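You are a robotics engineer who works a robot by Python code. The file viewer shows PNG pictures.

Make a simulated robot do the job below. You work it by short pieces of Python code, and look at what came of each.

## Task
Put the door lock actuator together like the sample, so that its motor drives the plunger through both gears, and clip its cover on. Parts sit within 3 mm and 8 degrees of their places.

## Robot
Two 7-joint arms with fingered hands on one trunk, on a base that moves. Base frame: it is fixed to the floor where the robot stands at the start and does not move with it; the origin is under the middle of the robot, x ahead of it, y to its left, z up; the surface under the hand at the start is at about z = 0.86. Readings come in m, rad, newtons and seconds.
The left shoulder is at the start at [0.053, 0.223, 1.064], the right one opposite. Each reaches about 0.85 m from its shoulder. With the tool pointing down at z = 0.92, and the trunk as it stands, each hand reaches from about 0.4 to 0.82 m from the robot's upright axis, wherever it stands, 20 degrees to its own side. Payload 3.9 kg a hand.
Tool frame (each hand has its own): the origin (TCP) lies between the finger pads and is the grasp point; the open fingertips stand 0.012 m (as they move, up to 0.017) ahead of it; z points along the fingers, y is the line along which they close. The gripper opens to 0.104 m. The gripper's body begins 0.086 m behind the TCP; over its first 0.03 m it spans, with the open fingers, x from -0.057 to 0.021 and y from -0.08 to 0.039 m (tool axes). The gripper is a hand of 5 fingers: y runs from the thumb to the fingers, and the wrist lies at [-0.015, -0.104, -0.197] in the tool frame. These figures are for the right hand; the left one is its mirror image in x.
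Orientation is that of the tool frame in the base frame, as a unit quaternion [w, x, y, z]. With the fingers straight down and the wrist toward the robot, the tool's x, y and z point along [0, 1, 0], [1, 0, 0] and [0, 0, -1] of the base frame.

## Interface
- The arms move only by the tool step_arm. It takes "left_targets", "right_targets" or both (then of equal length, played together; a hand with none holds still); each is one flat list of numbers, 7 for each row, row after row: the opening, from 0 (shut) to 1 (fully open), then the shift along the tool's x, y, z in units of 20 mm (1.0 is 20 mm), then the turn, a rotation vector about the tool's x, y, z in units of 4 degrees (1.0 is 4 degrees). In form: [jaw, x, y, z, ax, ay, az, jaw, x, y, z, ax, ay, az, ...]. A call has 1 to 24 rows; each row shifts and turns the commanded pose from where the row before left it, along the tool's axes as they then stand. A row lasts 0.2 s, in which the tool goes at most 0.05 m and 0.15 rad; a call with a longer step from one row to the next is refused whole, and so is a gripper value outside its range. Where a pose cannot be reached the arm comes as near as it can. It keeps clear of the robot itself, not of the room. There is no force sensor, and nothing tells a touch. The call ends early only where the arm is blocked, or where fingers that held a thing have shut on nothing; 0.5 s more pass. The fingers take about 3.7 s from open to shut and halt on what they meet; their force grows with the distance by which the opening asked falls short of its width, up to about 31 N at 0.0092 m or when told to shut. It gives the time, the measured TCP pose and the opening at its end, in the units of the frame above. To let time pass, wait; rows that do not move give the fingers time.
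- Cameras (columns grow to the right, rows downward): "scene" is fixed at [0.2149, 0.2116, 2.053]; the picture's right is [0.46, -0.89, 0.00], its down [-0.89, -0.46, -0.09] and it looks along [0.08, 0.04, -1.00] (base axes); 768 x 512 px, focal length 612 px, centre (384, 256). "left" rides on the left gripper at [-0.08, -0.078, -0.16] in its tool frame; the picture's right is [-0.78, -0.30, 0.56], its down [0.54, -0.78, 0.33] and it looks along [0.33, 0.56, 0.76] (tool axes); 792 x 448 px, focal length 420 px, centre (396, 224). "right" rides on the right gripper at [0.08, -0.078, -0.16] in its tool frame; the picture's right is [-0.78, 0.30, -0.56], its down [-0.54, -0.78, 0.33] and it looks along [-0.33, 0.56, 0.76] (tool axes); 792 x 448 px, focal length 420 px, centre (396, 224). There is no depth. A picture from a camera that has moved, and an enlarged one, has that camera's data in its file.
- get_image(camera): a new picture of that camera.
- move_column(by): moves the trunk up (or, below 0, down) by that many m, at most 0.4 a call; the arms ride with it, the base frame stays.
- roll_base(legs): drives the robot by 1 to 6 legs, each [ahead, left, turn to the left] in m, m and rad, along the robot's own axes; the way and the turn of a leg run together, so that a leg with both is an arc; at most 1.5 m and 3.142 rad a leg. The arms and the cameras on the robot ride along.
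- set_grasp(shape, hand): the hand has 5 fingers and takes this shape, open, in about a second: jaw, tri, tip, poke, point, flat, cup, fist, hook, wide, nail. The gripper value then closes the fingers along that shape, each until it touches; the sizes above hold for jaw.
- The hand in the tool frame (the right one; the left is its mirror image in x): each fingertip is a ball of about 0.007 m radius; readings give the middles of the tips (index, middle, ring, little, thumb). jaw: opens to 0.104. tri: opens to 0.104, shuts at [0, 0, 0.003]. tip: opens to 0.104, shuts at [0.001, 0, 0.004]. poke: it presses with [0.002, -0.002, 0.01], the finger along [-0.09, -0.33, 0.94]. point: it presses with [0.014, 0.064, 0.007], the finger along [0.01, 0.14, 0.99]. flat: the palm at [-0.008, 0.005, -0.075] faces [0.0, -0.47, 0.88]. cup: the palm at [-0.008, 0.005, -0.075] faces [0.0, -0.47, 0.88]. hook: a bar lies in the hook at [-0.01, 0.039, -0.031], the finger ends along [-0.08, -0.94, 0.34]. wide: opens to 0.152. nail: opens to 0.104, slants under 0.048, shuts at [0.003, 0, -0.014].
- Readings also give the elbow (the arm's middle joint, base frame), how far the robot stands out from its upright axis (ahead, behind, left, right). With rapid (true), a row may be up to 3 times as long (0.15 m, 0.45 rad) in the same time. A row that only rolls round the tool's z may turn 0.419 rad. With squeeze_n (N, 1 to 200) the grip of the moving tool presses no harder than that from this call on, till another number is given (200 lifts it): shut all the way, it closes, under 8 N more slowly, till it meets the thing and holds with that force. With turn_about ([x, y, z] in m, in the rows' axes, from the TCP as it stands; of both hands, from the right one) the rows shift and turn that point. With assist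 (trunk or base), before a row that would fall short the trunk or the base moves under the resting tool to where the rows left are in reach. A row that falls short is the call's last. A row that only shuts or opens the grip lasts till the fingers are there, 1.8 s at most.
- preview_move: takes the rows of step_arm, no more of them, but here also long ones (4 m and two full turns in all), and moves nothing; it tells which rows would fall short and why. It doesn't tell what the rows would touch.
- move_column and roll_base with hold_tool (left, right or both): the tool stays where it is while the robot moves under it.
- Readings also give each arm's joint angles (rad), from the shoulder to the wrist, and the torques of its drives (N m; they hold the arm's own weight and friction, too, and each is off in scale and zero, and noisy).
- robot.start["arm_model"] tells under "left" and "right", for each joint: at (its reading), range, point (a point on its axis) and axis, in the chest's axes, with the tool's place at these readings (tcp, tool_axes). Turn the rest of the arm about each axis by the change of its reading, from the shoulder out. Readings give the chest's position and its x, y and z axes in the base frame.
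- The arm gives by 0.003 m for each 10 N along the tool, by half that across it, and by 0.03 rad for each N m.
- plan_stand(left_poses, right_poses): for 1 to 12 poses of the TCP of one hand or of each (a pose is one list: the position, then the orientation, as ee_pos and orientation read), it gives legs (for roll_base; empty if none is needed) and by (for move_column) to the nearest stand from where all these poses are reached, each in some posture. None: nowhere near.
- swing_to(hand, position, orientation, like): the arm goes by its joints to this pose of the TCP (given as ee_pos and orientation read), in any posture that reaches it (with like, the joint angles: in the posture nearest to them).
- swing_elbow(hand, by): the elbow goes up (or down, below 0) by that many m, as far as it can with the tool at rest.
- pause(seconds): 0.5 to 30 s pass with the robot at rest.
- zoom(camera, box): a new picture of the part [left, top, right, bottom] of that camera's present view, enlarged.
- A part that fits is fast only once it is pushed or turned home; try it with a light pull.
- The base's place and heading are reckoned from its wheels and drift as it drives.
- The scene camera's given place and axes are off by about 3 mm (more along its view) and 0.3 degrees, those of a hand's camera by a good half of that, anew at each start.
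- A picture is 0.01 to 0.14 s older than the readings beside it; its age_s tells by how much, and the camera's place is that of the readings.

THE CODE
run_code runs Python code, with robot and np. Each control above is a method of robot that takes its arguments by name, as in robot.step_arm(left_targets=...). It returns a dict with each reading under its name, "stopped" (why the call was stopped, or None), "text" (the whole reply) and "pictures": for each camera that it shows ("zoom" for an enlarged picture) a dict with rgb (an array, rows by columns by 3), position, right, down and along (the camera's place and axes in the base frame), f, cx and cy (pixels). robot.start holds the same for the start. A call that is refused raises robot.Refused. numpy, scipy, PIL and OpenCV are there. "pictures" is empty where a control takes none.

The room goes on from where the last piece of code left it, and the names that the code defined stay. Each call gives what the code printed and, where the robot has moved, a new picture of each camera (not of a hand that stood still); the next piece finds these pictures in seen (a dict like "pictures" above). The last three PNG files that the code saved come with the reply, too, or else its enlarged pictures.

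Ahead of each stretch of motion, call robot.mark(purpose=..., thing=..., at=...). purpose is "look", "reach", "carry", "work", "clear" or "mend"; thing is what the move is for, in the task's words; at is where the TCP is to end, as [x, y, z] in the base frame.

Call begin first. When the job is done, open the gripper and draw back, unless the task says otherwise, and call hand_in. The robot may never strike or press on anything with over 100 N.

Request:
begin()

```text
The code runs in /workdir/runs/start0.
t: 0.0
left_ee_pos: [0.5298, 0.3174, 1.1191]
left_orientation: [0.0, 0.707, 0.707, -0.002]
left_width: 0.1037
left_shape: jaw
left_fingertips: [[-0.0062, 0.0578, 0.003], [0.0113, 0.0599, 0.0041], [0.0277, 0.0594, 0.0], [0.0431, 0.0579, -0.0189], [0.0003, -0.0586, 0.002]]
left_joint angles: [1.672, 0.784, -0.571, 1.63, 1.077, -2.012, 0.487]
left_joint torques: [13.68, -1.02, 3.73, 0.97, -0.32, 0.85, -0.02]
left_elbow: [0.2929, 0.4436, 1.0716]
right_ee_pos: [0.596, -0.103, 1.167]
right_orientation: [0.0, 0.708, 0.706, 0.0]
right_width: 0.1036
right_shape: jaw
right_fingertips: [[0.0057, 0.0581, 0.0028], [-0.011, 0.0585, 0.0042], [-0.0281, 0.0593, -0.0003], [-0.0426, 0.0575, -0.0192], [0.0004, -0.0598, 0.0017]]
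right_joint angles: [2.21, 0.377, -1.36, 1.218, -1.763, 1.662, -2.325]
right_joint torques: [16.51, -0.98, 6.46, -2.1, -0.62, -0.54, -0.07]
right_elbow: [0.3247, -0.3244, 1.2113]
trunk travel left (down, up): [-0.187, 0.204]
robot x, y, heading: [-0.001, 0.001, 0.0]
stands out: [0.672, 0.419, 0.527, 0.399]
chest position: [0.0155, 0.0008, 1.0683]
chest axes: [[0.9885, -0.0001, -0.1514], [0.0, 1.0, -0.001], [0.1514, 0.001, 0.9885]]
at 0 s; pictures: scene, right, left
```

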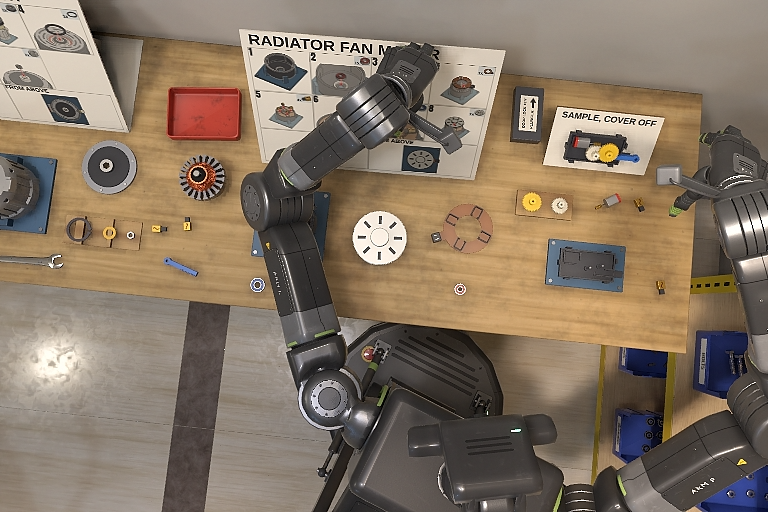

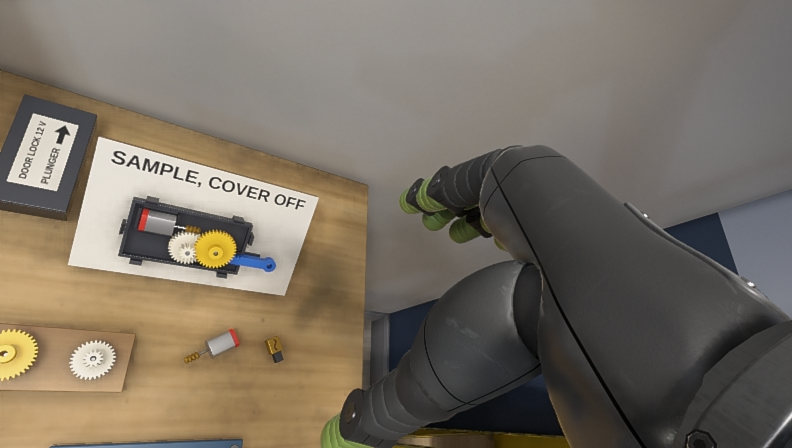

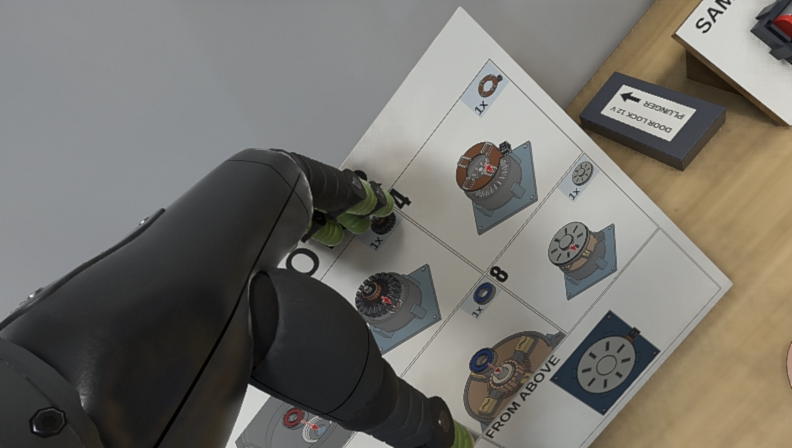

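```python
print(robot.start.keys())
print(robot.start['arm_model'])
from PIL import Image
def sv(p,name):
    Image.fromarray(p['rgb']).save(name)
r=robot.zoom(camera='scene',box=[500,70,700,203]); print(r['text']); sv(r['pictures']['zoom'],'a.png')
r=robot.zoom(camera='scene',box=[500,175,700,308]); sv(r['pictures']['zoom'],'b.png')
r=robot.zoom(camera='right',box=[100,170,310,300]); sv(r['pictures']['zoom'],'c.png')
print({k:(v if k!='rgb' else v.shape) for k,v in r['pictures']['zoom'].items()})
```

```text
dict_keys(['stopped', 'text', 't', 'left_ee_pos', 'left_orientation', 'left_width', 'left_shape', 'left_fingertips', 'left_joint angles', 'left_joint torques', 'left_elbow', 'right_ee_pos', 'right_orientation', 'right_width', 'right_shape', 'right_fingertips', 'right_joint angles', 'right_joint torques', 'right_elbow', 'trunk travel left (down, up)', 'robot x, y, heading', 'stands out', 'chest position', 'chest axes', 'pictures', 'arm_model'])
{'left': {'at': [1.67168, 0.784, -0.57072, 1.62944, 1.07669, -2.01289, 0.48764], 'range': [[-1.15192, 2.96706], [-0.40143, 2.56563], [-2.56563, 2.56563], [0.03491, 2.51327], [-2.86234, 2.86234], [-2.00713, 2.00713], [-3.00197, 3.00197]], 'point': [[0.0374, 0.1525, 0.0005], [0.0373, 0.222, 0.0006], [0.1066, 0.2914, 0.0078], [0.2739, 0.4457, 0.0422], [0.3126, 0.4183, 0.1289], [0.3642, 0.3311, 0.3079], [0.4036, 0.3311, 0.2695]], 'axis': [[0.0001, -1.0, -0.001], [-0.1031, -0.001, 0.9947], [-0.7042, -0.7062, -0.0737], [0.6469, -0.5953, -0.4766], [-0.2509, 0.424, -0.8702], [-0.3273, -0.8832, -0.336], [-0.7161, -0.0002, 0.698]], 'slides': [False, False, False, False, False, False, False], 'tcp': [0.4973, 0.3162, 0.1288], 'tool_axes': [[0.0003, 1.0, 0.0005], [0.9884, -0.0004, 0.1519], [0.1519, 0.0005, -0.9884]]}, 'right': {'at': [2.20941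, 0.37751, -1.35996, 1.21754, -1.76226, 1.66103, -2.32443], 'range': [[-1.15192, 2.96706], [-0.40143, 2.56563], [-2.56563, 2.56563], [0.03491, 2.51327], [-2.86234, 2.86234], [-2.00713, 2.00713], [-3.00197, 3.00197]], 'point': [[0.0374, -0.1546, 0.0002], [0.0374, -0.2241, 0.0001], [0.1106, -0.2603, 0.0547], [0.2848, -0.3268, 0.1898], [0.3374, -0.2699, 0.251], [0.422, -0.1208, 0.3647], [0.4615, -0.1208, 0.3263]], 'axis': [[0.0001, -1.0, -0.001], [0.5979, 0.0009, -0.8015], [0.7452, -0.369, 0.5555], [-0.6465, -0.1953, 0.7375], [0.4113, 0.7249, 0.5526], [-0.5078, 0.6857, -0.5215], [0.7168, 0.0005, -0.6973]], 'slides': [False, False, False, False, False, False, False], 'tcp': [0.5554, -0.1056, 0.1857], 'tool_axes': [[0.001, 1.0, 0.0017], [0.9883, -0.0012, 0.1528], [0.1528, 0.0015, -0.9883]]}}
3.84 times; it has an f, cx and cy of its own
{'position': array([ 0.5191, -0.0243,  1.3262]), 'right': array([ 0.295 , -0.7764,  0.557 ]), 'down': array([-0.7777, -0.5337, -0.3321]), 'along': array([ 0.555 , -0.3352, -0.7612]), 'f': 1448.0, 'cx': 1054.2, 'cy': 186.1, 'age_s': 0.023, 'rgb': (448, 792, 3)}
at 0 s; pictures: a.png, b.png, c.png
```

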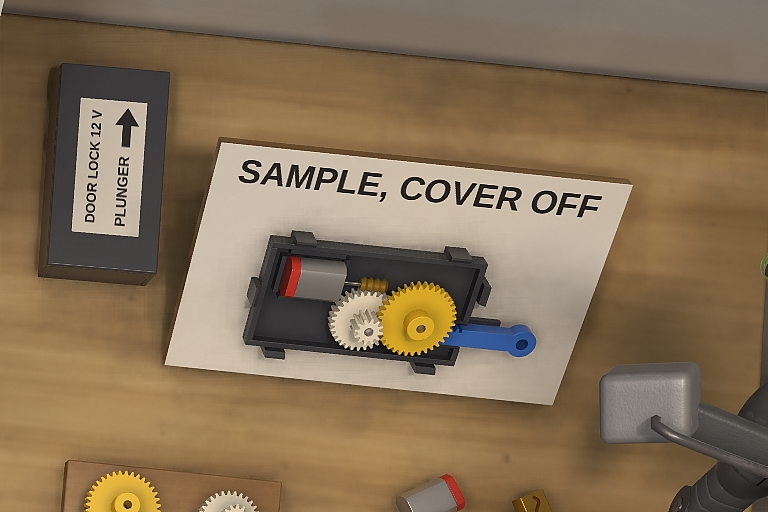

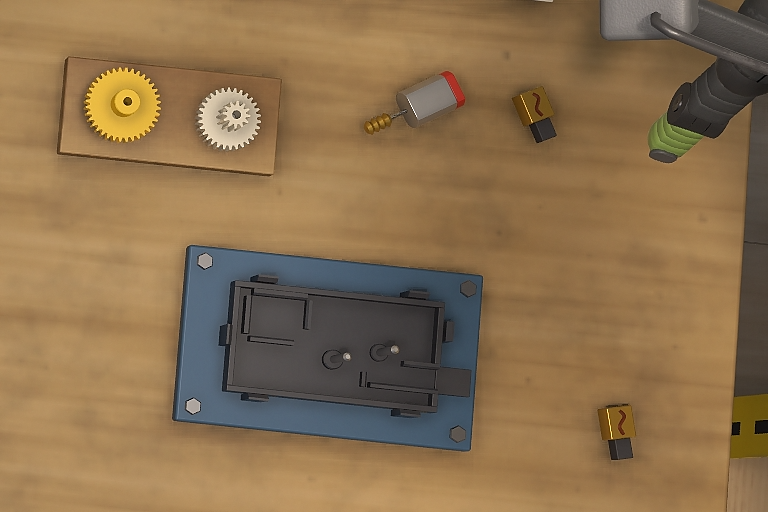

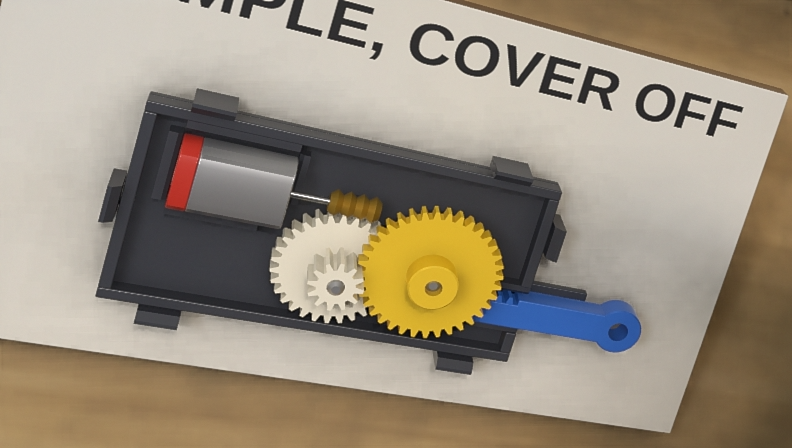

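```python
Z={}
def zm(cam,box,name):
    r=robot.zoom(camera=cam,box=box); p=r['pictures']['zoom']; Z[name]=p; sv(p,name+'.png'); return p
zm('scene',[146,243,218,291],'a')
zm('scene',[541,234,631,294],'b')
zm('scene',[0,140,330,360],'c');
```

```text
at 0 s; pictures: a.png, b.png, c.png
```

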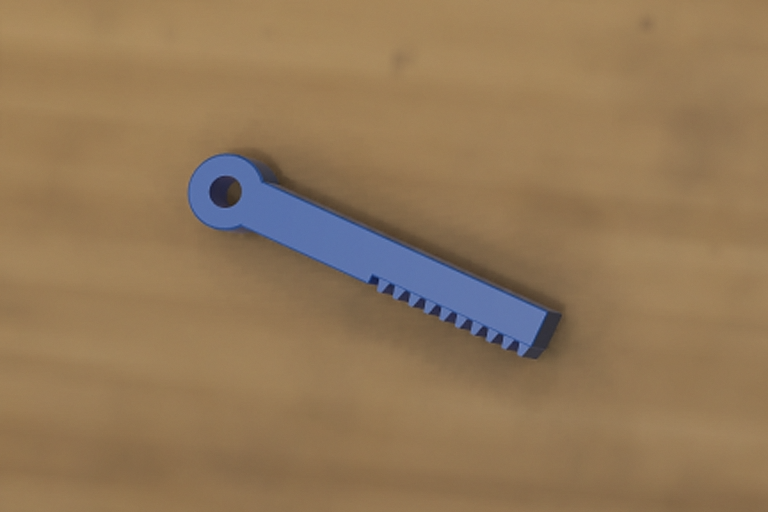

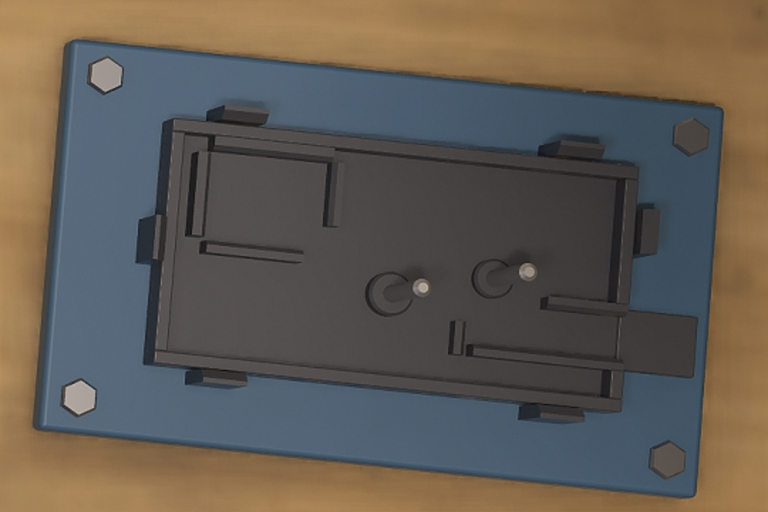

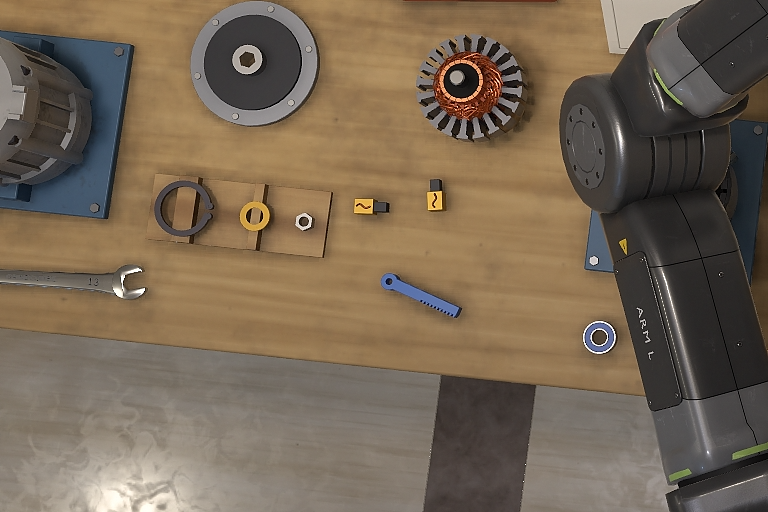

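```python
zm('scene',[512,180,578,224],'a')
zm('right',[0,310,140,400],'b')
zm('right',[170,315,300,385],'c');
```

```text
at 0 s; pictures: a.png, b.png, c.png
```

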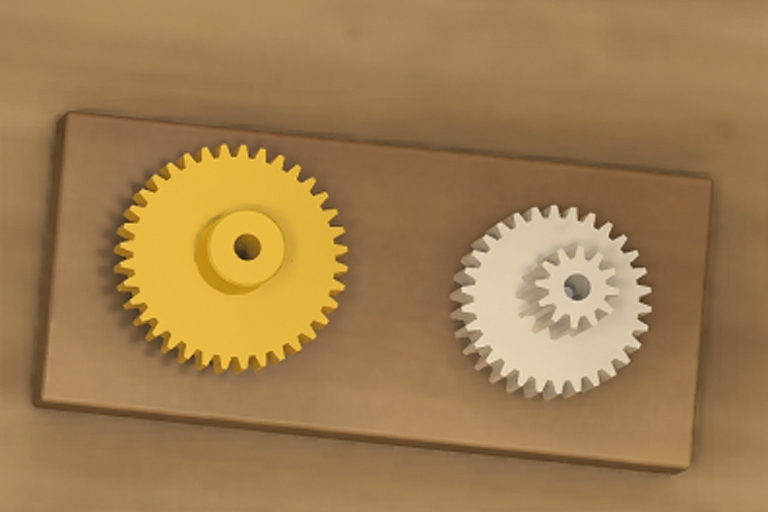

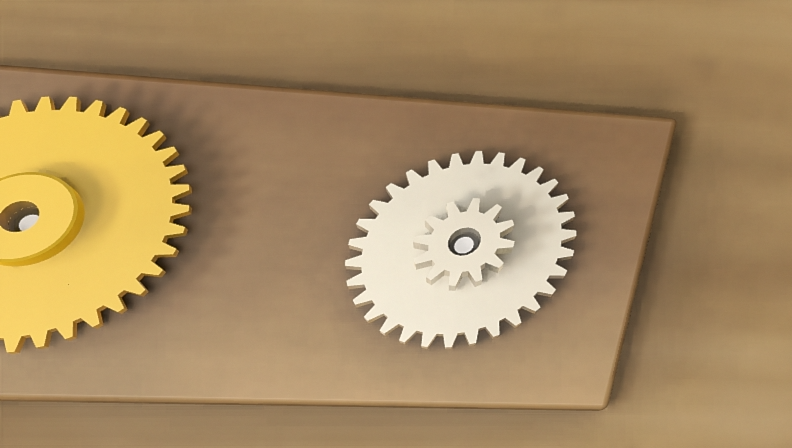

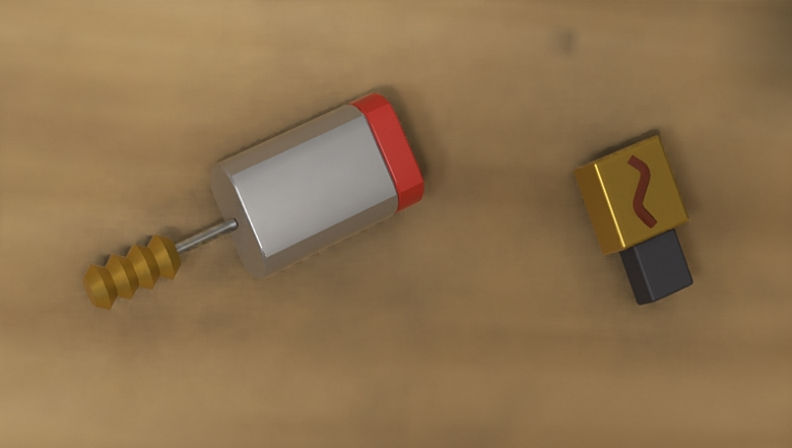

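```python
zm('scene',[560,120,644,176],'d')
zm('left',[560,50,760,180],'e')
zm('right',[160,215,290,290],'f');
```

```text
at 0 s; pictures: d.png, e.png, f.png
```

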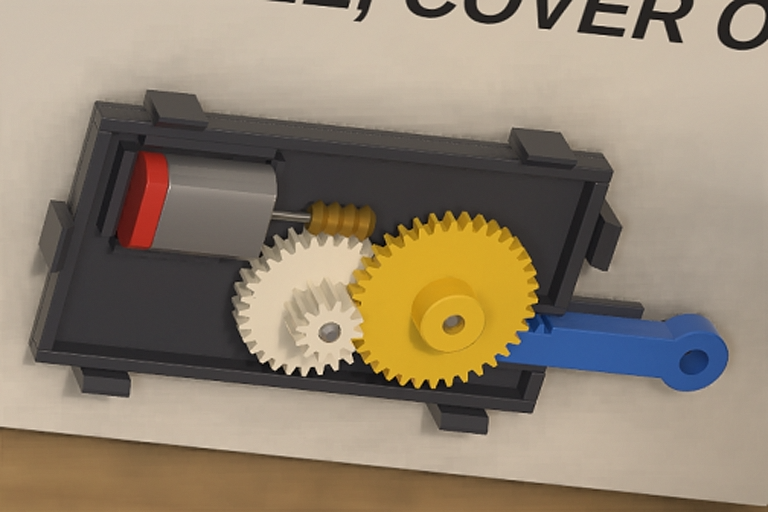

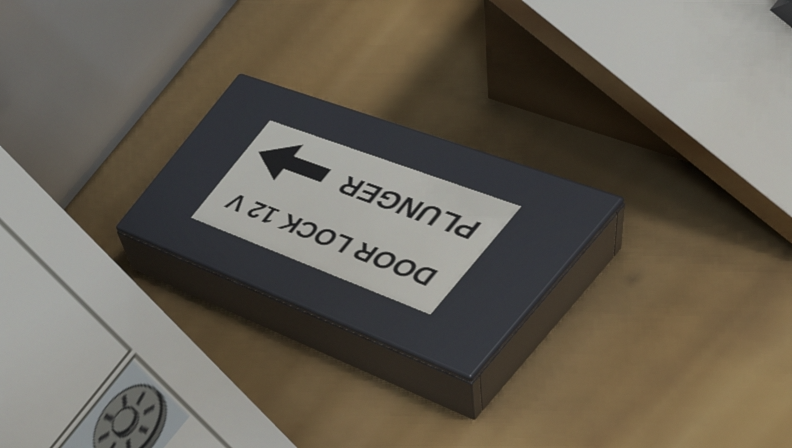

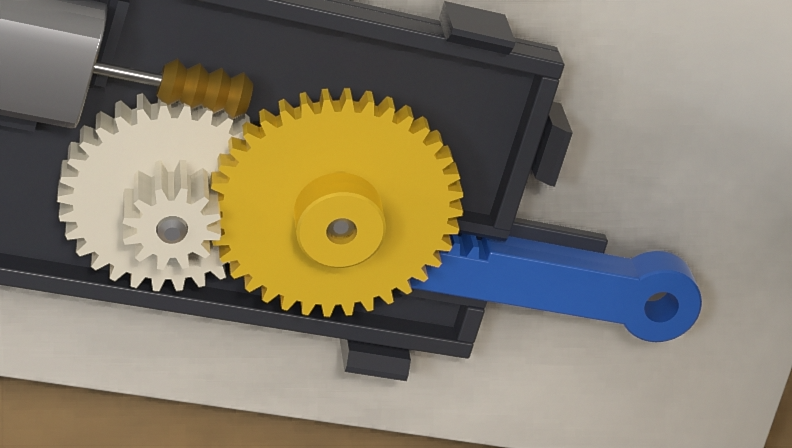

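```python
import cv2, pickle
from scipy.spatial.transform import Rotation as Rot
np.set_printoptions(precision=4,suppress=True,linewidth=160)
def ray(p,uv):
    d=np.array(p['along'])+np.array(p['right'])*(uv[0]-p['cx'])/p['f']+np.array(p['down'])*(uv[1]-p['cy'])/p['f']
    return np.array(p['position']),d/np.linalg.norm(d)
def onz(p,uv,z):
    o,d=ray(p,uv); return o+d*(z-o[2])/d[2]
def tri(*obs):
    A=np.zeros((3,3));b=np.zeros(3);rs=[]
    for p,uv in obs:
        o,d=ray(p,uv);M=np.eye(3)-np.outer(d,d);A+=M;b+=M@o;rs.append((o,M))
    X=np.linalg.solve(A,b)
    return X,[round(1000*np.linalg.norm(M@(X-o)),2) for o,M in rs]
def proj(p,X):
    v=np.array(X)-p['position'];z=v@p['along']
    return np.stack([p['cx']+p['f']*(v@p['right'])/z,p['cy']+p['f']*(v@p['down'])/z],-1)
for k in 'abcdef': Z['s0'+k]=Z[k]
S0=robot.start['pictures']
print({k:v for k,v in S0['scene'].items() if k!='rgb'})
print('white top',tri((Z['a'],(577,287)),(Z['b'],(464,241.5))))
print('yellow top',tri((Z['a'],(247,247)),(Z['b'],(19,217))))
print('board TR',tri((Z['a'],(712,179)),(Z['b'],(674,120))))
print('board BR',tri((Z['a'],(690,466)),(Z['b'],(606,405))))
print('sample white',tri((Z['d'],(329.5,332)),(Z['f'],(172,230))))
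print('sample yellow',tri((Z['d'],(453.5,323)),(Z['f'],(342,231))))
print('sample eye',tri((Z['d'],(694,362)),(Z['f'],(661.5,307.5))))
zm('scene',[495,78,606,152],'a')
zm('right',[0,85,240,225],'b')
zm('scene',[588,180,654,224],'c');
```

```text
{'position': array([0.2149, 0.2116, 2.053 ]), 'right': array([ 0.4586, -0.8887,  0.    ]), 'down': array([-0.8854, -0.4569, -0.0858]), 'along': array([ 0.0763,  0.0394, -0.9963]), 'f': 612.0, 'cx': 384.0, 'cy': 256.0, 'age_s': 0.047}
white top (array([ 0.5534, -0.0045,  0.8703]), [np.float64(0.95), np.float64(0.95)])
yellow top (array([0.5324, 0.049 , 0.8772]), [np.float64(0.56), np.float64(0.56)])
board TR (array([ 0.5874, -0.0211,  0.8471]), [np.float64(1.0), np.float64(1.0)])
board BR (array([ 0.5398, -0.0388,  0.8516]), [np.float64(1.27), np.float64(1.27)])
sample white (array([ 0.6661, -0.0191,  0.8852]), [np.float64(0.15), np.float64(0.15)])
sample yellow (array([ 0.6799, -0.0417,  0.8854]), [np.float64(0.17), np.float64(0.17)])
sample eye (array([ 0.7159, -0.1033,  0.8366]), [np.float64(0.29), np.float64(0.29)])
at 0 s; pictures: a.png, b.png, c.png
```

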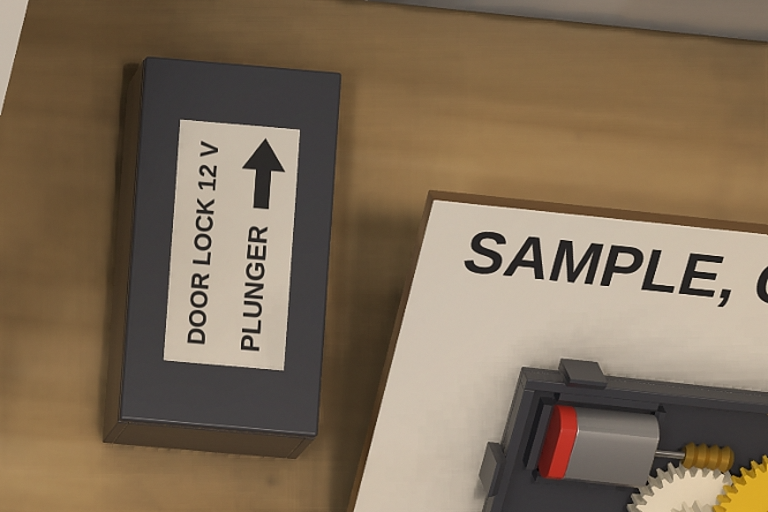

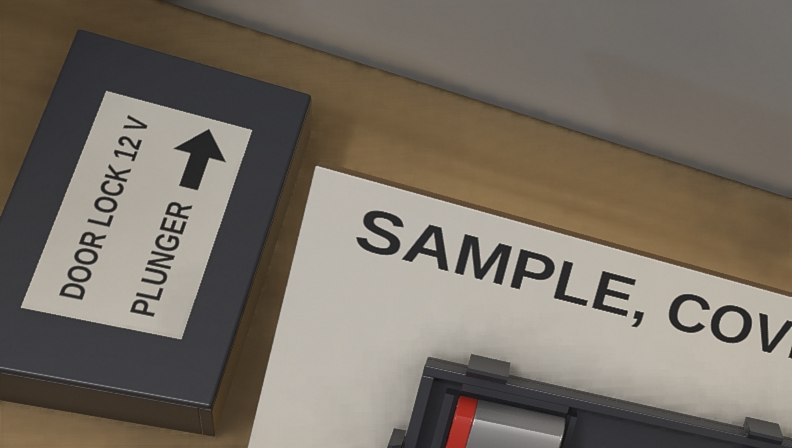

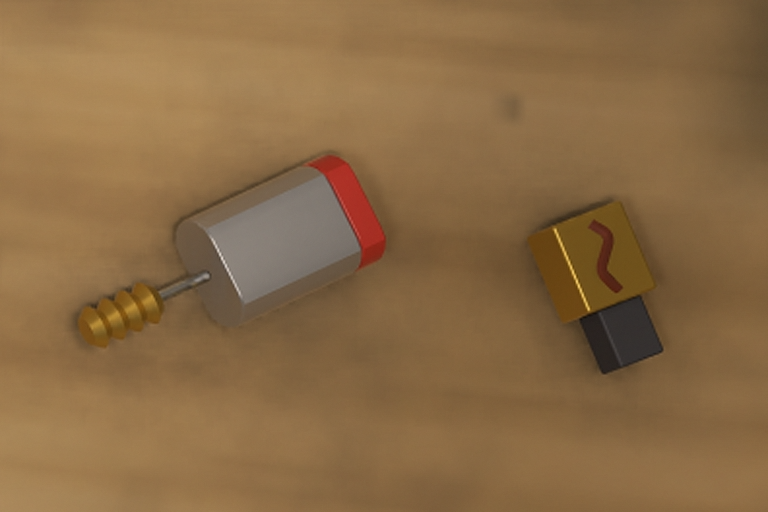

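```python
Z['cov_s']=Z['a'];Z['cov_r']=Z['b'];Z['mot_s']=Z['c'];Z['cov_l']=Z['s0e']
cs,cr,cl=Z['cov_s'],Z['cov_r'],Z['cov_l']
pts={'lab_TL':[(180,120),(106,91),(191,217)],'lab_TR':[(300,129),(252.5,129.5),(270,121)],'lab_BR':[(284.5,370),(181.5,339),(521.5,206.5)],'lab_BL':[(163.5,360.5),(21,307),(430.5,314.5)],'arrow':[(265.5,138),(209.5,129),(258.5,152)],
'TL':[(145,57),(79,30),(117,229)],'TR':[(341,73),(311,95),(240,74)],'BR':[(318,434),(212,404),(624,200)],'BRlow':[(297,459),(215,436),(621,247)]}
for k,v in pts.items():
    print(k,tri((cs,v[0]),(cr,v[1]),(cl,v[2])), 'RL',tri((cr,v[1]),(cl,v[2])))
print(tri((cs,(120,419)),(cl,(474,377))),tri((cs,(103,443)),(cl,(476,419))))
zm('right',[0,380,260,448],'a')
zm('left',[640,0,792,140],'b')
zm('scene',[300,0,768,312],'c');
```

```text
lab_TL (array([0.7133, 0.1609, 0.8779]), [np.float64(3.31), np.float64(1.84), np.float64(2.11)]) RL (array([0.7135, 0.1593, 0.8795]), [np.float64(0.91), np.float64(0.91)])
lab_TR (array([0.726 , 0.129 , 0.8783]), [np.float64(3.49), np.float64(2.02), np.float64(2.27)]) RL (array([0.7262, 0.1273, 0.8796]), [np.float64(1.12), np.float64(1.12)])
lab_BR (array([0.66  , 0.1024, 0.879 ]), [np.float64(3.08), np.float64(1.88), np.float64(2.43)]) RL (array([0.66  , 0.1008, 0.8801]), [np.float64(1.43), np.float64(1.43)])
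lab_BL (array([0.6475, 0.1344, 0.8778]), [np.float64(2.82), np.float64(1.89), np.float64(2.34)]) RL (array([0.6474, 0.1329, 0.8795]), [np.float64(1.47), np.float64(1.47)])
arrow (array([0.7193, 0.1367, 0.8781]), [np.float64(3.43), np.float64(1.92), np.float64(2.25)]) RL (array([0.7194, 0.1349, 0.8795]), [np.float64(1.04), np.float64(1.04)])
TL (array([0.7262, 0.1779, 0.8757]), [np.float64(3.34), np.float64(1.96), np.float64(2.28)]) RL (array([0.7262, 0.1761, 0.8775]), [np.float64(1.15), np.float64(1.15)])
TR (array([0.7465, 0.1257, 0.8777]), [np.float64(3.64), np.float64(2.07), np.float64(2.25)]) RL (array([0.7467, 0.1238, 0.8789]), [np.float64(1.02), np.float64(1.02)])
BR (array([0.6478, 0.0858, 0.8779]), [np.float64(2.94), np.float64(2.25), np.float64(2.79)]) RL (array([0.6478, 0.0843, 0.8788]), [np.float64(2.0), np.float64(2.0)])
BRlow (array([0.6473, 0.0854, 0.8544]), [np.float64(3.05), np.float64(1.93), np.float64(2.4)]) RL (array([0.6474, 0.0839, 0.8554]), [np.float64(1.47), np.float64(1.47)])
(array([0.616 , 0.1416, 0.902 ]), [np.float64(1.06), np.float64(1.06)]) (array([0.6165, 0.1414, 0.8773]), [np.float64(0.84), np.float64(0.84)])
at 0 s; pictures: a.png, b.png, c.png
```

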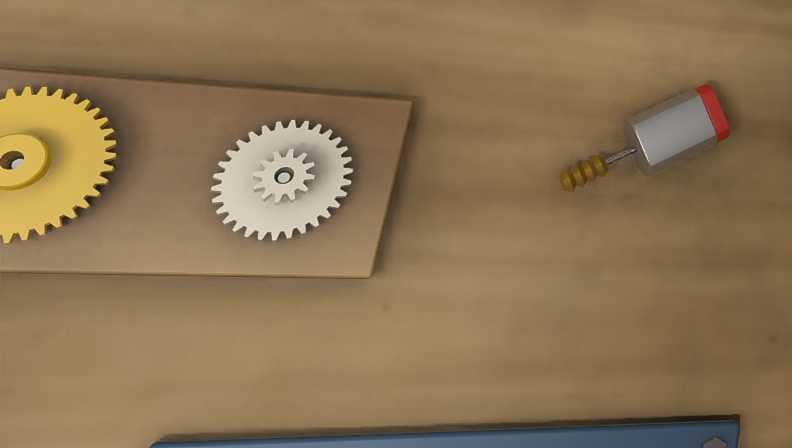

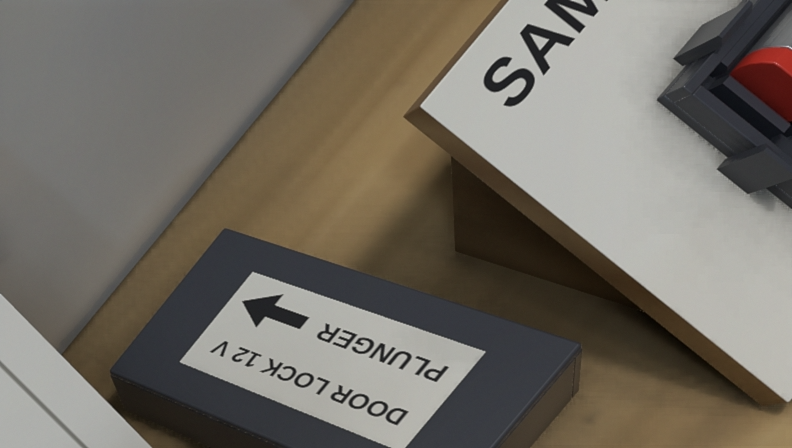

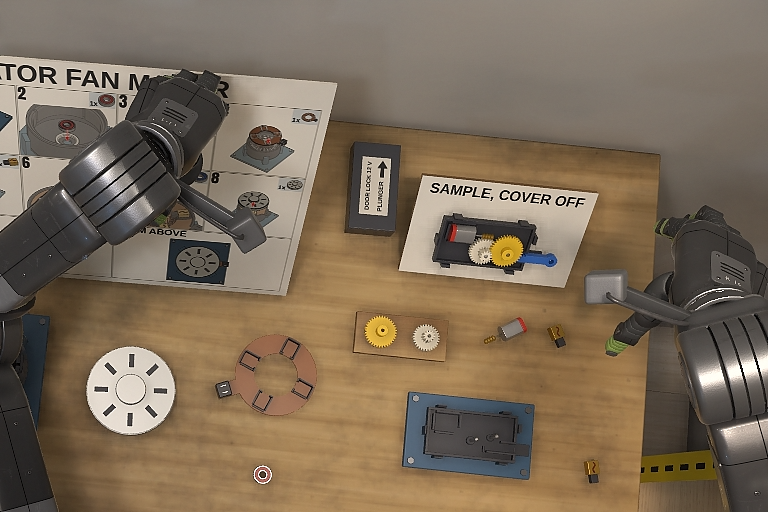

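```python
sc=S0['scene']; ZT=0.858
for k,uv in dict(e0=(0,287),e1=(686,352),e2=(702,94),e3=(143,37),plunger=(181,267),housing=(586,264),motor=(610,201),white=(559.5,205),yellow=(532,202),cover=(527,114),boardBL=(262,164),boardBR=(474,181),bearing=(257,285),brush1=(187,224),brush2=(160,228),fanfix=(255,255),fanfix2=(329,194),disc=(380,238),ring=(467,229),smallbear=(460,289),brushR=(640,205),brushR2=(661,287),rotor=(202,177)).items():
    print(k,onz(sc,uv,ZT))
a=onz(sc,(0,287),ZT);b=onz(sc,(686,352),ZT);print(np.degrees(np.arctan2(*(a-b)[1::-1])))
hs=zm('scene',[541,234,631,294],'hs')
for k,uv in dict(TL=(74,40),TR=(722,108),BR=(697,494),BL=(40,426)).items(): print(k,onz(hs,uv,ZT+0.006))
ps=zm('scene',[146,243,218,291],'ps')
for k,uv in dict(eye=(225.5,191.5),e1=(547,311),e2=(523,355),n1=(263,183),n2=(243,225),t0=(370,282)).items(): print(k,onz(ps,uv,ZT+0.008))
zm('scene',[250,290,583,512],'c');
```

```text
e0 [-0.0912  0.8969  0.858 ]
e1 [ 0.4087 -0.3456  0.858 ]
e2 [ 0.8887 -0.1584  0.858 ]
e3 [0.4779 0.8958 0.858 ]
plunger [0.105 0.602 0.858]
housing [ 0.4738 -0.0998  0.858 ]
motor [ 0.608  -0.0878  0.858 ]
white [ 0.5551 -0.0027  0.858 ]
yellow [0.5356 0.0482 0.858 ]
cover [0.6909 0.1354 0.858 ]
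boardBL [0.3583 0.5582 0.858 ]
boardBR [0.5207 0.1688 0.858 ]
bearing [0.1422 0.4531 0.858 ]
brush1 [0.1847 0.6325 0.858 ]
brush2 [0.1534 0.6759 0.858 ]
fanfix [0.1922 0.4845 0.858 ]
fanfix2 [0.3659 0.4119 0.858 ]
disc [0.3344 0.2821 0.858 ]
ring [0.4287 0.1382 0.858 ]
smallbear [0.317  0.0975 0.858 ]
brushR [ 0.628  -0.1439  0.858 ]
brushR2 [ 0.5003 -0.2494  0.858 ]
rotor [0.2807 0.6515 0.858 ]
111.91347616593812
TL [ 0.4847 -0.0136  0.864 ]
TR [ 0.5386 -0.1522  0.864 ]
BR [ 0.4562 -0.185   0.864 ]
BL [ 0.4016 -0.0455  0.864 ]
eye [0.1037 0.629  0.866 ]
e1 [0.1115 0.5664 0.866 ]
e2 [0.1025 0.5664 0.866 ]
n1 [0.1082 0.6237 0.866 ]
n2 [0.0998 0.6232 0.866 ]
t0 [0.1013 0.5976 0.866 ]
at 0 s; pictures: hs.png, ps.png, c.png
```

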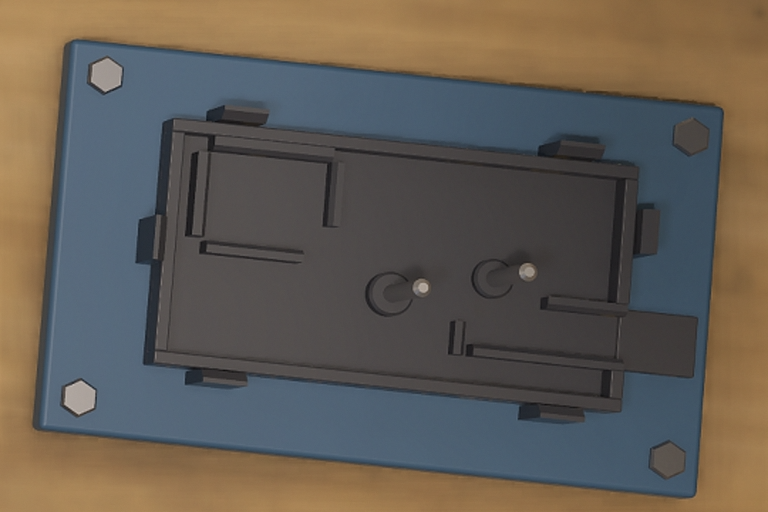

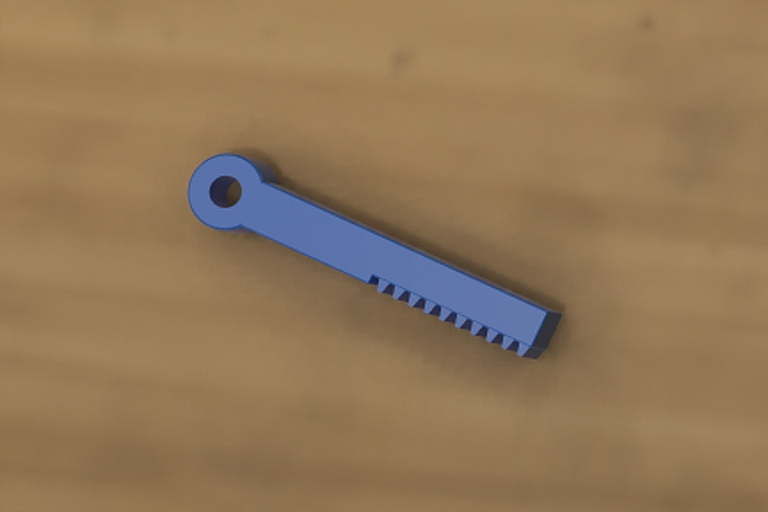

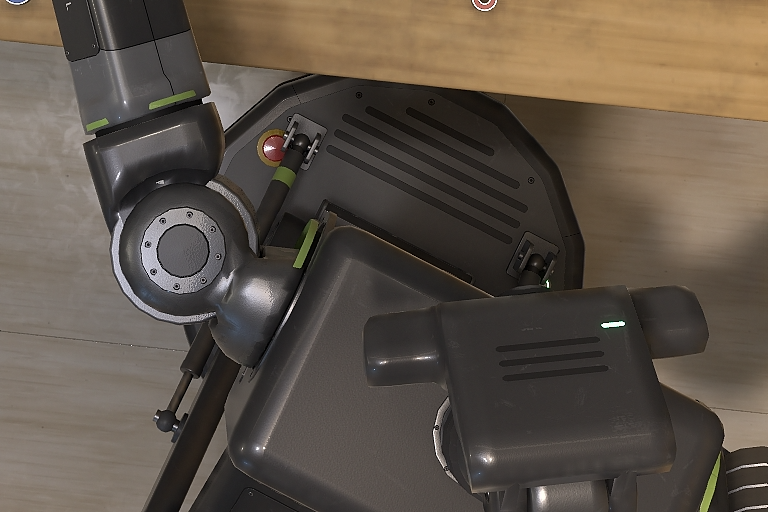

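```python
ST=robot.start
AM=ST['arm_model']
def Rq(q): return Rot.from_quat([q[1],q[2],q[3],q[0]]).as_matrix()
def qR(R):
    q=Rot.from_matrix(R).as_quat(); return [float(q[3]),float(q[0]),float(q[1]),float(q[2])]
def Ryaw(deg,tx=0,ty=0):
    a=np.radians(deg);y=np.array([np.cos(a),np.sin(a),0]);z=np.array([0,0,-1.]);x=np.cross(y,z)
    return np.stack([x,y,z],1)@Rot.from_euler('YX',[ty,tx],degrees=True).as_matrix()
def fk(hand,q,st=None):
    st=st or ST
    m=AM[hand];R=np.eye(3);t=np.zeros(3);P=[]
    for i in range(7):
        a=np.array(m['axis'][i]);a/=np.linalg.norm(a);p=np.array(m['point'][i])
        P.append(R@p+t)
        Ri=Rot.from_rotvec(a*(q[i]-m['at'][i])).as_matrix()
        t=t+R@(p-Ri@p);R=R@Ri
    C=np.array(st['chest axes']).T;c=np.array(st['chest position'])
    return C@(R@np.array(m['tcp'])+t)+c, C@R@np.array(m['tool_axes']).T,[C@p+c for p in P]
print(fk('left',ST['left_joint angles']))
print('board TR',tri((sc,(506,50)),(S0['left'],(460,7))),'BR',tri((sc,(474,181)),(S0['left'],(733,286))))
print('sample TL',tri((S0['right'],(100,137)),(S0['left'],(676,34))))
def ps_(hand,lst):
    kw={hand+'_poses':[list(map(float,p))+qR(Ryaw(y)) for p,y in lst]}
    r=robot.plan_stand(**kw); return r['text']
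for hand,name,p,y in [('left','pl',(0.105,0.612,0.87),184),('left','pl',(0.105,0.612,0.87),4),('left','plH',(0.48,-0.16,0.88),21.5),('left','plH',(0.48,-0.16,0.88),-158.5),
  ('right','mot',(0.61,-0.09,0.875),51.5),('right','mot',(0.61,-0.09,0.875),-128.5),('right','motH',(0.475,-0.07,0.885),201.5),('right','motH',(0.475,-0.07,0.885),21.5),
  ('left','mot',(0.61,-0.09,0.875),51.5),('left','mot',(0.61,-0.09,0.875),-128.5),('left','motH',(0.475,-0.07,0.885),201.5),
  ('right','cov',(0.687,0.13,0.875),111.5),('left','cov',(0.687,0.13,0.875),-68.5),('left','cov',(0.687,0.13,0.875),111.5),('left','covH',(0.474,-0.1,0.89),-158.5),('right','covH',(0.474,-0.1,0.89),21.5)]:
    print(hand,name,y,ps_(hand,[(p,y)]))
```

```text
(array([0.5266, 0.3169, 1.1202]), array([[ 0.0017,  1.    ,  0.0016],
       [ 1.    , -0.0017, -0.0001],
       [-0.0001,  0.0016, -1.    ]]), [array([0.0525, 0.1533, 1.063 ]), array([0.0525, 0.2228, 1.063 ]), array([0.1221, 0.2922, 1.0596]), array([0.2926, 0.4465, 1.0682]), array([0.344 , 0.4191, 1.1481]), array([0.422 , 0.332 , 1.3173]), array([0.4552, 0.3319, 1.2734])])
board TR (array([0.6614, 0.2255, 1.1251]), [np.float64(1.46), np.float64(1.46)]) BR (array([0.517 , 0.1694, 0.872 ]), [np.float64(0.16), np.float64(0.16)])
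sample TL (array([0.699 , 0.0901, 0.9391]), [np.float64(1.35), np.float64(1.35)])
left pl 184 legs: []
by: 0.0
left pl 4 legs: []
by: 0.0
left plH 21.5 legs: [[0.075, 0.0, 0.0]]
by: 0.0
left plH -158.5 legs: [[0.15, -0.075, 0.0]]
by: 0.0
right mot 51.5 legs: []
by: 0.0
right mot -128.5 legs: [[0.075, 0.075, 0.0], [0.0, 0.0, 0.262]]
by: 0.0
right motH 201.5 legs: [[0.075, 0.0, 0.0]]
by: 0.0
right motH 21.5 legs: []
by: 0.0
left mot 51.5 legs: [[0.075, -0.075, 0.0]]
by: -0.1
left mot -128.5 legs: [[0.15, -0.15, 0.0]]
by: 0.0
left motH 201.5 legs: [[0.075, -0.075, 0.0]]
by: 0.0
right cov 111.5 legs: [[0.15, 0.0, 0.0], [0.0, 0.0, 0.524]]
by: 0.0
left cov -68.5 legs: [[0.15, 0.0, 0.0]]
by: 0.0
left cov 111.5 legs: [[0.15, 0.0, 0.0], [0.0, 0.0, -0.262]]
by: 0.0
left covH -158.5 legs: [[0.075, -0.075, 0.0]]
by: 0.0
right covH 21.5 legs: []
by: 0.0
at 0 s; pictures: scene
```

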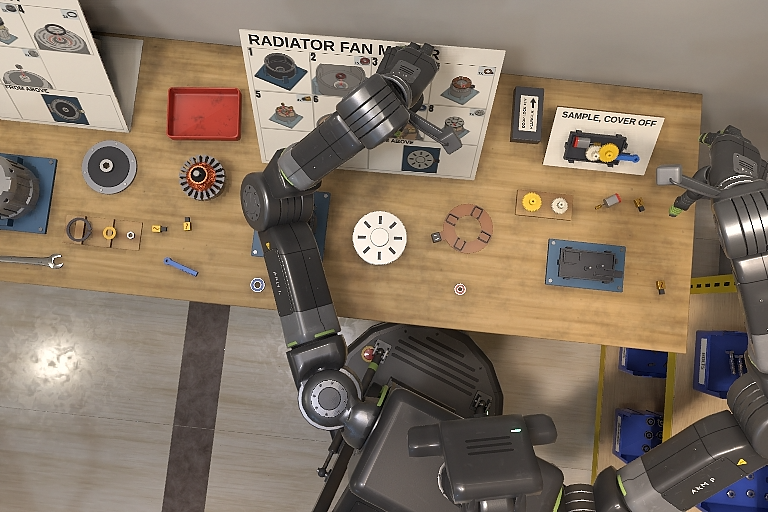

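```python
from scipy.optimize import least_squares
def ik(hand,p,R,q0,st=None,w=0.002):
    rg=np.array(AM[hand]['range'])
    def f(q):
        P,Rr,_=fk(hand,q,st)
        return np.r_[P-p,0.2*Rot.from_matrix(Rr@R.T).as_rotvec(),w*(q-q0)]
    s=least_squares(f,np.clip(q0,rg[:,0]+1e-3,rg[:,1]-1e-3),bounds=(rg[:,0],rg[:,1]),max_nfev=60)
    return s.x,np.linalg.norm(s.fun[:6])
for h in ['left']:
    q=np.array(AM[h]['at']);
    for e in [0.035,0.3,0.5,0.8]:
        q[3]=e;_,_,P=fk(h,q);print(e,np.linalg.norm(P[5]-P[1]))
U=np.array([0.373,-0.928,0]);V=np.array([0.928,0.373,0])
for uv in [(503,400),(494,366),(460,330),(388,323),(347,346)]:
    for z in (0.1,0.3):
        X=onz(sc,uv,z);print(uv,z,X,X@V)
def long_rows(p0,R0,wps,jaw=1.0):
    rows=[]
    for p,R in wps:
        rows+= [jaw]+list(R0.T@(np.array(p)-p0)/0.02)+list(np.degrees(Rot.from_matrix(R0.T@R).as_rotvec())/4)
        p0=np.array(p);R0=R
    return [float(x) for x in rows]
def prev(hand,wps,st=None):
    st=st or ST
    r=robot.preview_move(**{hand+'_targets':long_rows(np.array(st[hand+'_ee_pos']),Rq(st[hand+'_orientation']),wps)})
    return r['text']
print(prev('right',[((0.61,-0.09,0.95),Ryaw(51.5)),((0.61,-0.09,0.875),Ryaw(51.5)),((0.55,-0.08,0.95),Ryaw(120)),((0.475,-0.07,0.93),Ryaw(201.5)),((0.475,-0.07,0.885),Ryaw(201.5))]))
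print(prev('left',[((0.3,0.45,1.1),Ryaw(90)),((0.105,0.612,0.95),Ryaw(184)),((0.105,0.612,0.87),Ryaw(184)),((0.105,0.612,1.0),Ryaw(184)),((0.35,0.3,1.0),Ryaw(100)),((0.48,-0.16,0.95),Ryaw(21.5)),((0.48,-0.16,0.88),Ryaw(21.5))]))
```

```text
0.035 0.6307396763788673
0.3 0.6290446894031516
0.5 0.6204660165415927
0.8 0.5960370576373276
(503, 400) 0.1 [ 0.1326 -0.2513  0.1   ] 0.029292410737950247
(503, 400) 0.3 [ 0.141  -0.2039  0.3   ] 0.05479794983288622
(494, 366) 0.1 [ 0.2141 -0.1792  0.1   ] 0.1318408316052235
(494, 366) 0.3 [ 0.2142 -0.1392  0.3   ] 0.14684474029900504
(460, 330) 0.1 [ 0.2657 -0.0332  0.1   ] 0.23418081714497752
(460, 330) 0.3 [ 0.2605 -0.0082  0.3   ] 0.23870444058123172
(388, 323) 0.1 [0.1807 0.1797 0.1   ] 0.23467597947908334
(388, 323) 0.3 [0.1842 0.183  0.3   ] 0.23914889504702153
(347, 346) 0.1 [0.0569 0.2618 0.1   ] 0.150441299699445
(347, 346) 0.3 [0.0731 0.2567 0.3   ] 0.1635403985525484
right hand would fall short: row 1, 2, 3, 4, 5 (row 1: joint 7 at its end (1 is at the shoulder); short by 0.039 m and 0.157 rad; another posture of the arm reaches the last pose; with assist the robot looks for a place from which the rows are in reach)
right fingertips at the last pose, as now bent (base frame): [[0.422, -0.098, 0.883], [0.414, -0.083, 0.882], [0.408, -0.067, 0.886], [0.405, -0.053, 0.905], [0.528, -0.05, 0.884]]
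left hand would fall short: row 1, 2, 3, 4, 5 (row 1: joint 1, 6 at its end (1 is at the shoulder); short by 0.092 m and 0.541 rad; another posture of the arm reaches the last pose; with assist the robot looks for a place from which the rows are in reach)
left fingertips at the last pose, as now bent (base frame): [[0.535, -0.144, 0.877], [0.53, -0.128, 0.876], [0.524, -0.111, 0.88], [0.516, -0.099, 0.899], [0.424, -0.181, 0.878]]
at 0 s; pictures: scene
```

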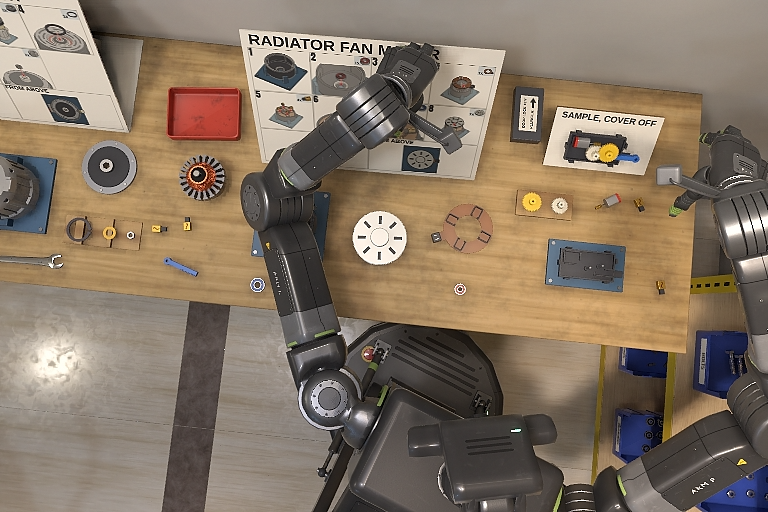

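```python
def unit(v): v=np.array(v,float); return v/np.linalg.norm(v)
def rv(a,t):
    K=np.array([[0,-a[2],a[1]],[a[2],0,-a[0]],[-a[1],a[0],0]]);return np.eye(3)+np.sin(t)*K+(1-np.cos(t))*K@K
def ang(a,u,v):
    u=u-a*(a@u);v=v-a*(a@v);return np.arctan2(a@np.cross(u,v),u@v)
def dec3(R,a1,a2,a3):
    v=R@a3
    A=a1@(a3-a2*(a2@a3));B=a1@np.cross(a2,a3);Cc=a1@v-(a1@a2)*(a2@a3)
    n=np.hypot(A,B);ph=np.arctan2(B,A);d=np.arccos(np.clip(Cc/n,-1,1));out=[]
    for t2 in (ph+d,ph-d):
        t1=ang(a1,rv(a2,t2)@a3,v);R3=(rv(a1,t1)@rv(a2,t2)).T@R
        out.append((t1,t2,ang(a3,a2,R3@a2)))
    return out
wrap=lambda x:(x+np.pi)%(2*np.pi)-np.pi
def ikall(hand,p,R,st=None,sw=np.radians(np.arange(0,181,10)),dbase=np.zeros(3)):
    st=st or ST;m=AM[hand];ax=[unit(a) for a in m['axis']];pt=np.array(m['point']);at=np.array(m['at']);rg=np.array(m['range'])
    C=np.array(st['chest axes']).T;c=np.array(st['chest position'])+dbase
    T0=np.array(m['tool_axes']).T
    Rt=C.T@R@T0.T; W=C.T@(np.array(p)-c)+Rt@(pt[5]-m['tcp'])
    S=pt[1];d=np.linalg.norm(W-S)
    ts=np.linspace(0.14,2.51,120)-at[3]
    Ws=np.array([pt[3]+rv(ax[3],t)@(pt[5]-pt[3]) for t in ts]);ds=np.linalg.norm(Ws-S,axis=1)
    if d>ds[0]: return []
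    t4=np.interp(-d,-ds,ts);W0=pt[3]+rv(ax[3],t4)@(pt[5]-pt[3])
    n0=unit(W0-S);e0=unit((pt[3]-S)-n0*(n0@(pt[3]-S)));F0=np.stack([n0,e0,np.cross(n0,e0)],1)
    n=unit(W-S);dn=C.T@np.array([0,0,-1.]);dn=unit(dn-n*(n@dn));sg=1 if hand=='left' else -1
    out=[]
    for s in sw:
        e=rv(n,sg*s)@dn;Rs=np.stack([n,e,np.cross(n,e)],1)@F0.T
        for a in dec3(Rs,*ax[:3]):
            for b in dec3((Rs@rv(ax[3],t4)).T@Rt,*ax[4:]):
                q=wrap(at+np.r_[a,t4,b]);mg=np.minimum(q-rg[:,0],rg[:,1]-q)
                if mg.min()>-0.02: out.append((round(np.degrees(s)),q,mg.min(),C@(S+Rs@(pt[3]-S))+c))
    return out
def summ(hand,p,R,**k):
    o=ikall(hand,p,R,**k)
    for sgn in (1,-1):
        oo=[x for x in o if np.sign(x[1][5])==sgn and x[1][1]<1.57]
        if oo:
            b=max(oo,key=lambda x:x[2]);print('   q6',sgn,'sw',[x[0] for x in oo],'best',b[0],np.round(b[1],2),round(b[2],2),np.round(b[3],2))
    if not o: print('   none')
for hand,name,p,y in [('left','pl',(0.105,0.612,0.87),184),('left','pl',(0.105,0.612,0.87),4),('left','mid',(0.33,0.3,0.98),100),('left','plH',(0.48,-0.16,0.88),21.5),
  ('right','mot',(0.61,-0.09,0.875),51.5),('right','mid',(0.55,-0.08,0.93),120),('right','motH',(0.475,-0.07,0.885),201.5),('right','motH',(0.475,-0.07,0.885),21.5),('right','gear',(0.555,0,0.885),21.5),('right','gear',(0.555,0,0.885),70),('right','gear',(0.475,-0.1,0.885),70),
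  ('left','cov',(0.687,0.13,0.875),21.9),('left','covH',(0.474,-0.1,0.89),-68.5)]:
    print(hand,name,y);summ(hand,p,Ryaw(y))
```

```text
left pl 184
left pl 4
   q6 1 sw [30, 40, 50, 60, 70] best 50 [-0.79  0.58  1.68  1.9  -1.56  1.64  2.53] 0.36 [-0.16  0.42  0.91]
   q6 -1 sw [30, 40, 50, 60, 70] best 50 [-0.79  0.58  1.68  1.9   1.58 -1.64 -0.61] 0.36 [-0.16  0.42  0.91]
left mid 100
   q6 1 sw [120, 130] best 120 [ 2.73  0.81 -2.31  2.26 -1.18  1.89 -0.28] 0.12 [0.19 0.45 1.26]
   q6 -1 sw [120, 130] best 120 [ 2.73  0.81 -2.31  2.26  1.96 -1.89  2.86] 0.12 [0.19 0.45 1.26]
left plH 21.5
   q6 1 sw [70, 80, 90, 100, 110, 120, 130, 140] best 90 [ 1.74 -0.26 -1.55  1.33 -2.16  1.82 -1.26] 0.14 [0.36 0.12 1.07]
   q6 -1 sw [70, 80, 90, 100, 110, 120, 130, 140] best 90 [ 1.74 -0.26 -1.55  1.33  0.98 -1.82  1.88] 0.14 [0.36 0.12 1.07]
right mot 51.5
   q6 1 sw [0, 10, 20, 30, 40, 50, 60, 110, 120, 130, 140] best 10 [ 1.08  0.04 -0.19  1.41 -2.52  1.76  2.67] 0.25 [ 0.33 -0.23  0.88]
   q6 -1 sw [0, 10, 20, 30, 40, 50, 60, 70, 80, 90, 100, 110, 120, 130, 140] best 90 [ 1.74  0.59 -1.57  1.41  1.64 -0.94 -0.1 ] 0.99 [ 0.34 -0.39  1.07]
right mid 120
   q6 1 sw [40, 50, 60, 70, 80, 90, 100, 110, 120, 130, 140] best 110 [ 2.    0.35 -1.93  1.02 -0.56  1.46  1.59] 0.54 [ 0.36 -0.32  1.14]
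   q6 -1 sw [40, 50, 60, 70, 80, 90, 100, 110, 120] best 100 [ 1.92  0.38 -1.74  1.02  2.42 -1.52 -1.48] 0.44 [ 0.36 -0.33  1.12]
right motH 201.5
   q6 1 sw [110, 120, 130, 140, 150] best 140 [ 2.16 -0.01 -2.35  1.13 -0.53  1.76  0.38] 0.22 [ 0.36 -0.21  1.19]
   q6 -1 sw [110, 120, 130, 140, 150] best 140 [ 2.16 -0.01 -2.35  1.13  2.61 -1.76 -2.77] 0.22 [ 0.36 -0.21  1.19]
right motH 21.5
   q6 1 sw [30, 40, 50, 60, 70, 80, 90, 100, 110, 120, 130, 140, 150] best 70 [ 1.4   0.63 -1.13  2.11 -2.22  1.54 -2.2 ] 0.4 [ 0.32 -0.4   0.98]
   q6 -1 sw [30, 40, 50, 60, 70, 80, 90, 100, 110, 120, 130, 140, 150] best 70 [ 1.4   0.63 -1.13  2.11  0.92 -1.54  0.94] 0.4 [ 0.32 -0.4   0.98]
right gear 21.5
   q6 1 sw [20, 30, 40, 50, 60, 70, 80, 90, 100, 110, 120, 130, 140, 150] best 100 [ 1.89  0.41 -1.73  1.7  -1.99  1.1  -2.07] 0.81 [ 0.36 -0.33  1.11]
   q6 -1 sw [0, 10, 20, 30, 40, 50, 60, 70, 80, 90, 100, 110, 120, 130, 140, 150] best 100 [ 1.89  0.41 -1.73  1.7   1.15 -1.1   1.07] 0.81 [ 0.36 -0.33  1.11]
right gear 70
   q6 1 sw [0, 10, 20, 30, 40, 50, 60, 70, 80, 90, 100, 110, 120, 130, 140, 150] best 120 [ 2.11  0.37 -2.11  1.46 -0.86  0.64  2.67] 0.33 [ 0.35 -0.32  1.17]
   q6 -1 sw [0, 10, 20, 30, 40, 50, 60, 70, 80, 90, 100, 110, 120, 130, 140] best 90 [ 1.75  0.45 -1.56  1.46  1.75 -0.97 -0.26] 0.85 [ 0.36 -0.35  1.07]
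right gear 70
   q6 1 sw [20, 30, 40, 50, 60, 70, 80, 90, 100, 110, 120, 130] best 120 [ 2.3   0.7  -2.28  1.89 -0.93  0.56  2.68] 0.29 [ 0.28 -0.42  1.19]
   q6 -1 sw [20, 30, 40, 50, 60, 70, 80, 90, 100, 110, 120, 130] best 70 [ 1.38  0.78 -1.07  1.89  1.54 -1.25 -0.19] 0.62 [ 0.29 -0.44  0.99]
left cov 21.9
   q6 1 sw [0, 40, 50, 60, 70, 80, 90, 100, 110, 120, 130, 140, 150] best 100 [ 1.83  0.34 -1.75  1.19 -2.05  1.29 -1.81] 0.72 [0.37 0.31 1.1 ]
   q6 -1 sw [0, 10, 20, 30, 40, 50, 60, 70, 80, 90, 100, 110, 120, 130, 140, 150] best 100 [ 1.83  0.34 -1.75  1.19  1.1  -1.29  1.33] 0.72 [0.37 0.31 1.1 ]
left covH -68.5
   q6 1 sw [0, 10, 20, 70, 80, 90, 100, 110, 120, 140, 150, 160] best 150 [ 2.43 -0.01 -2.41  1.66 -0.3   0.27  2.62] 0.15 [0.31 0.2  1.27]
   q6 -1 sw [0, 10, 20, 30, 40, 50, 60, 70, 80, 90, 100, 110, 120, 130, 140, 150, 160] best 90 [ 1.76  0.28 -1.54  1.66  1.48 -0.97  0.22] 0.69 [0.37 0.3  1.08]
at 0 s; pictures: none, as the robot has not moved
```

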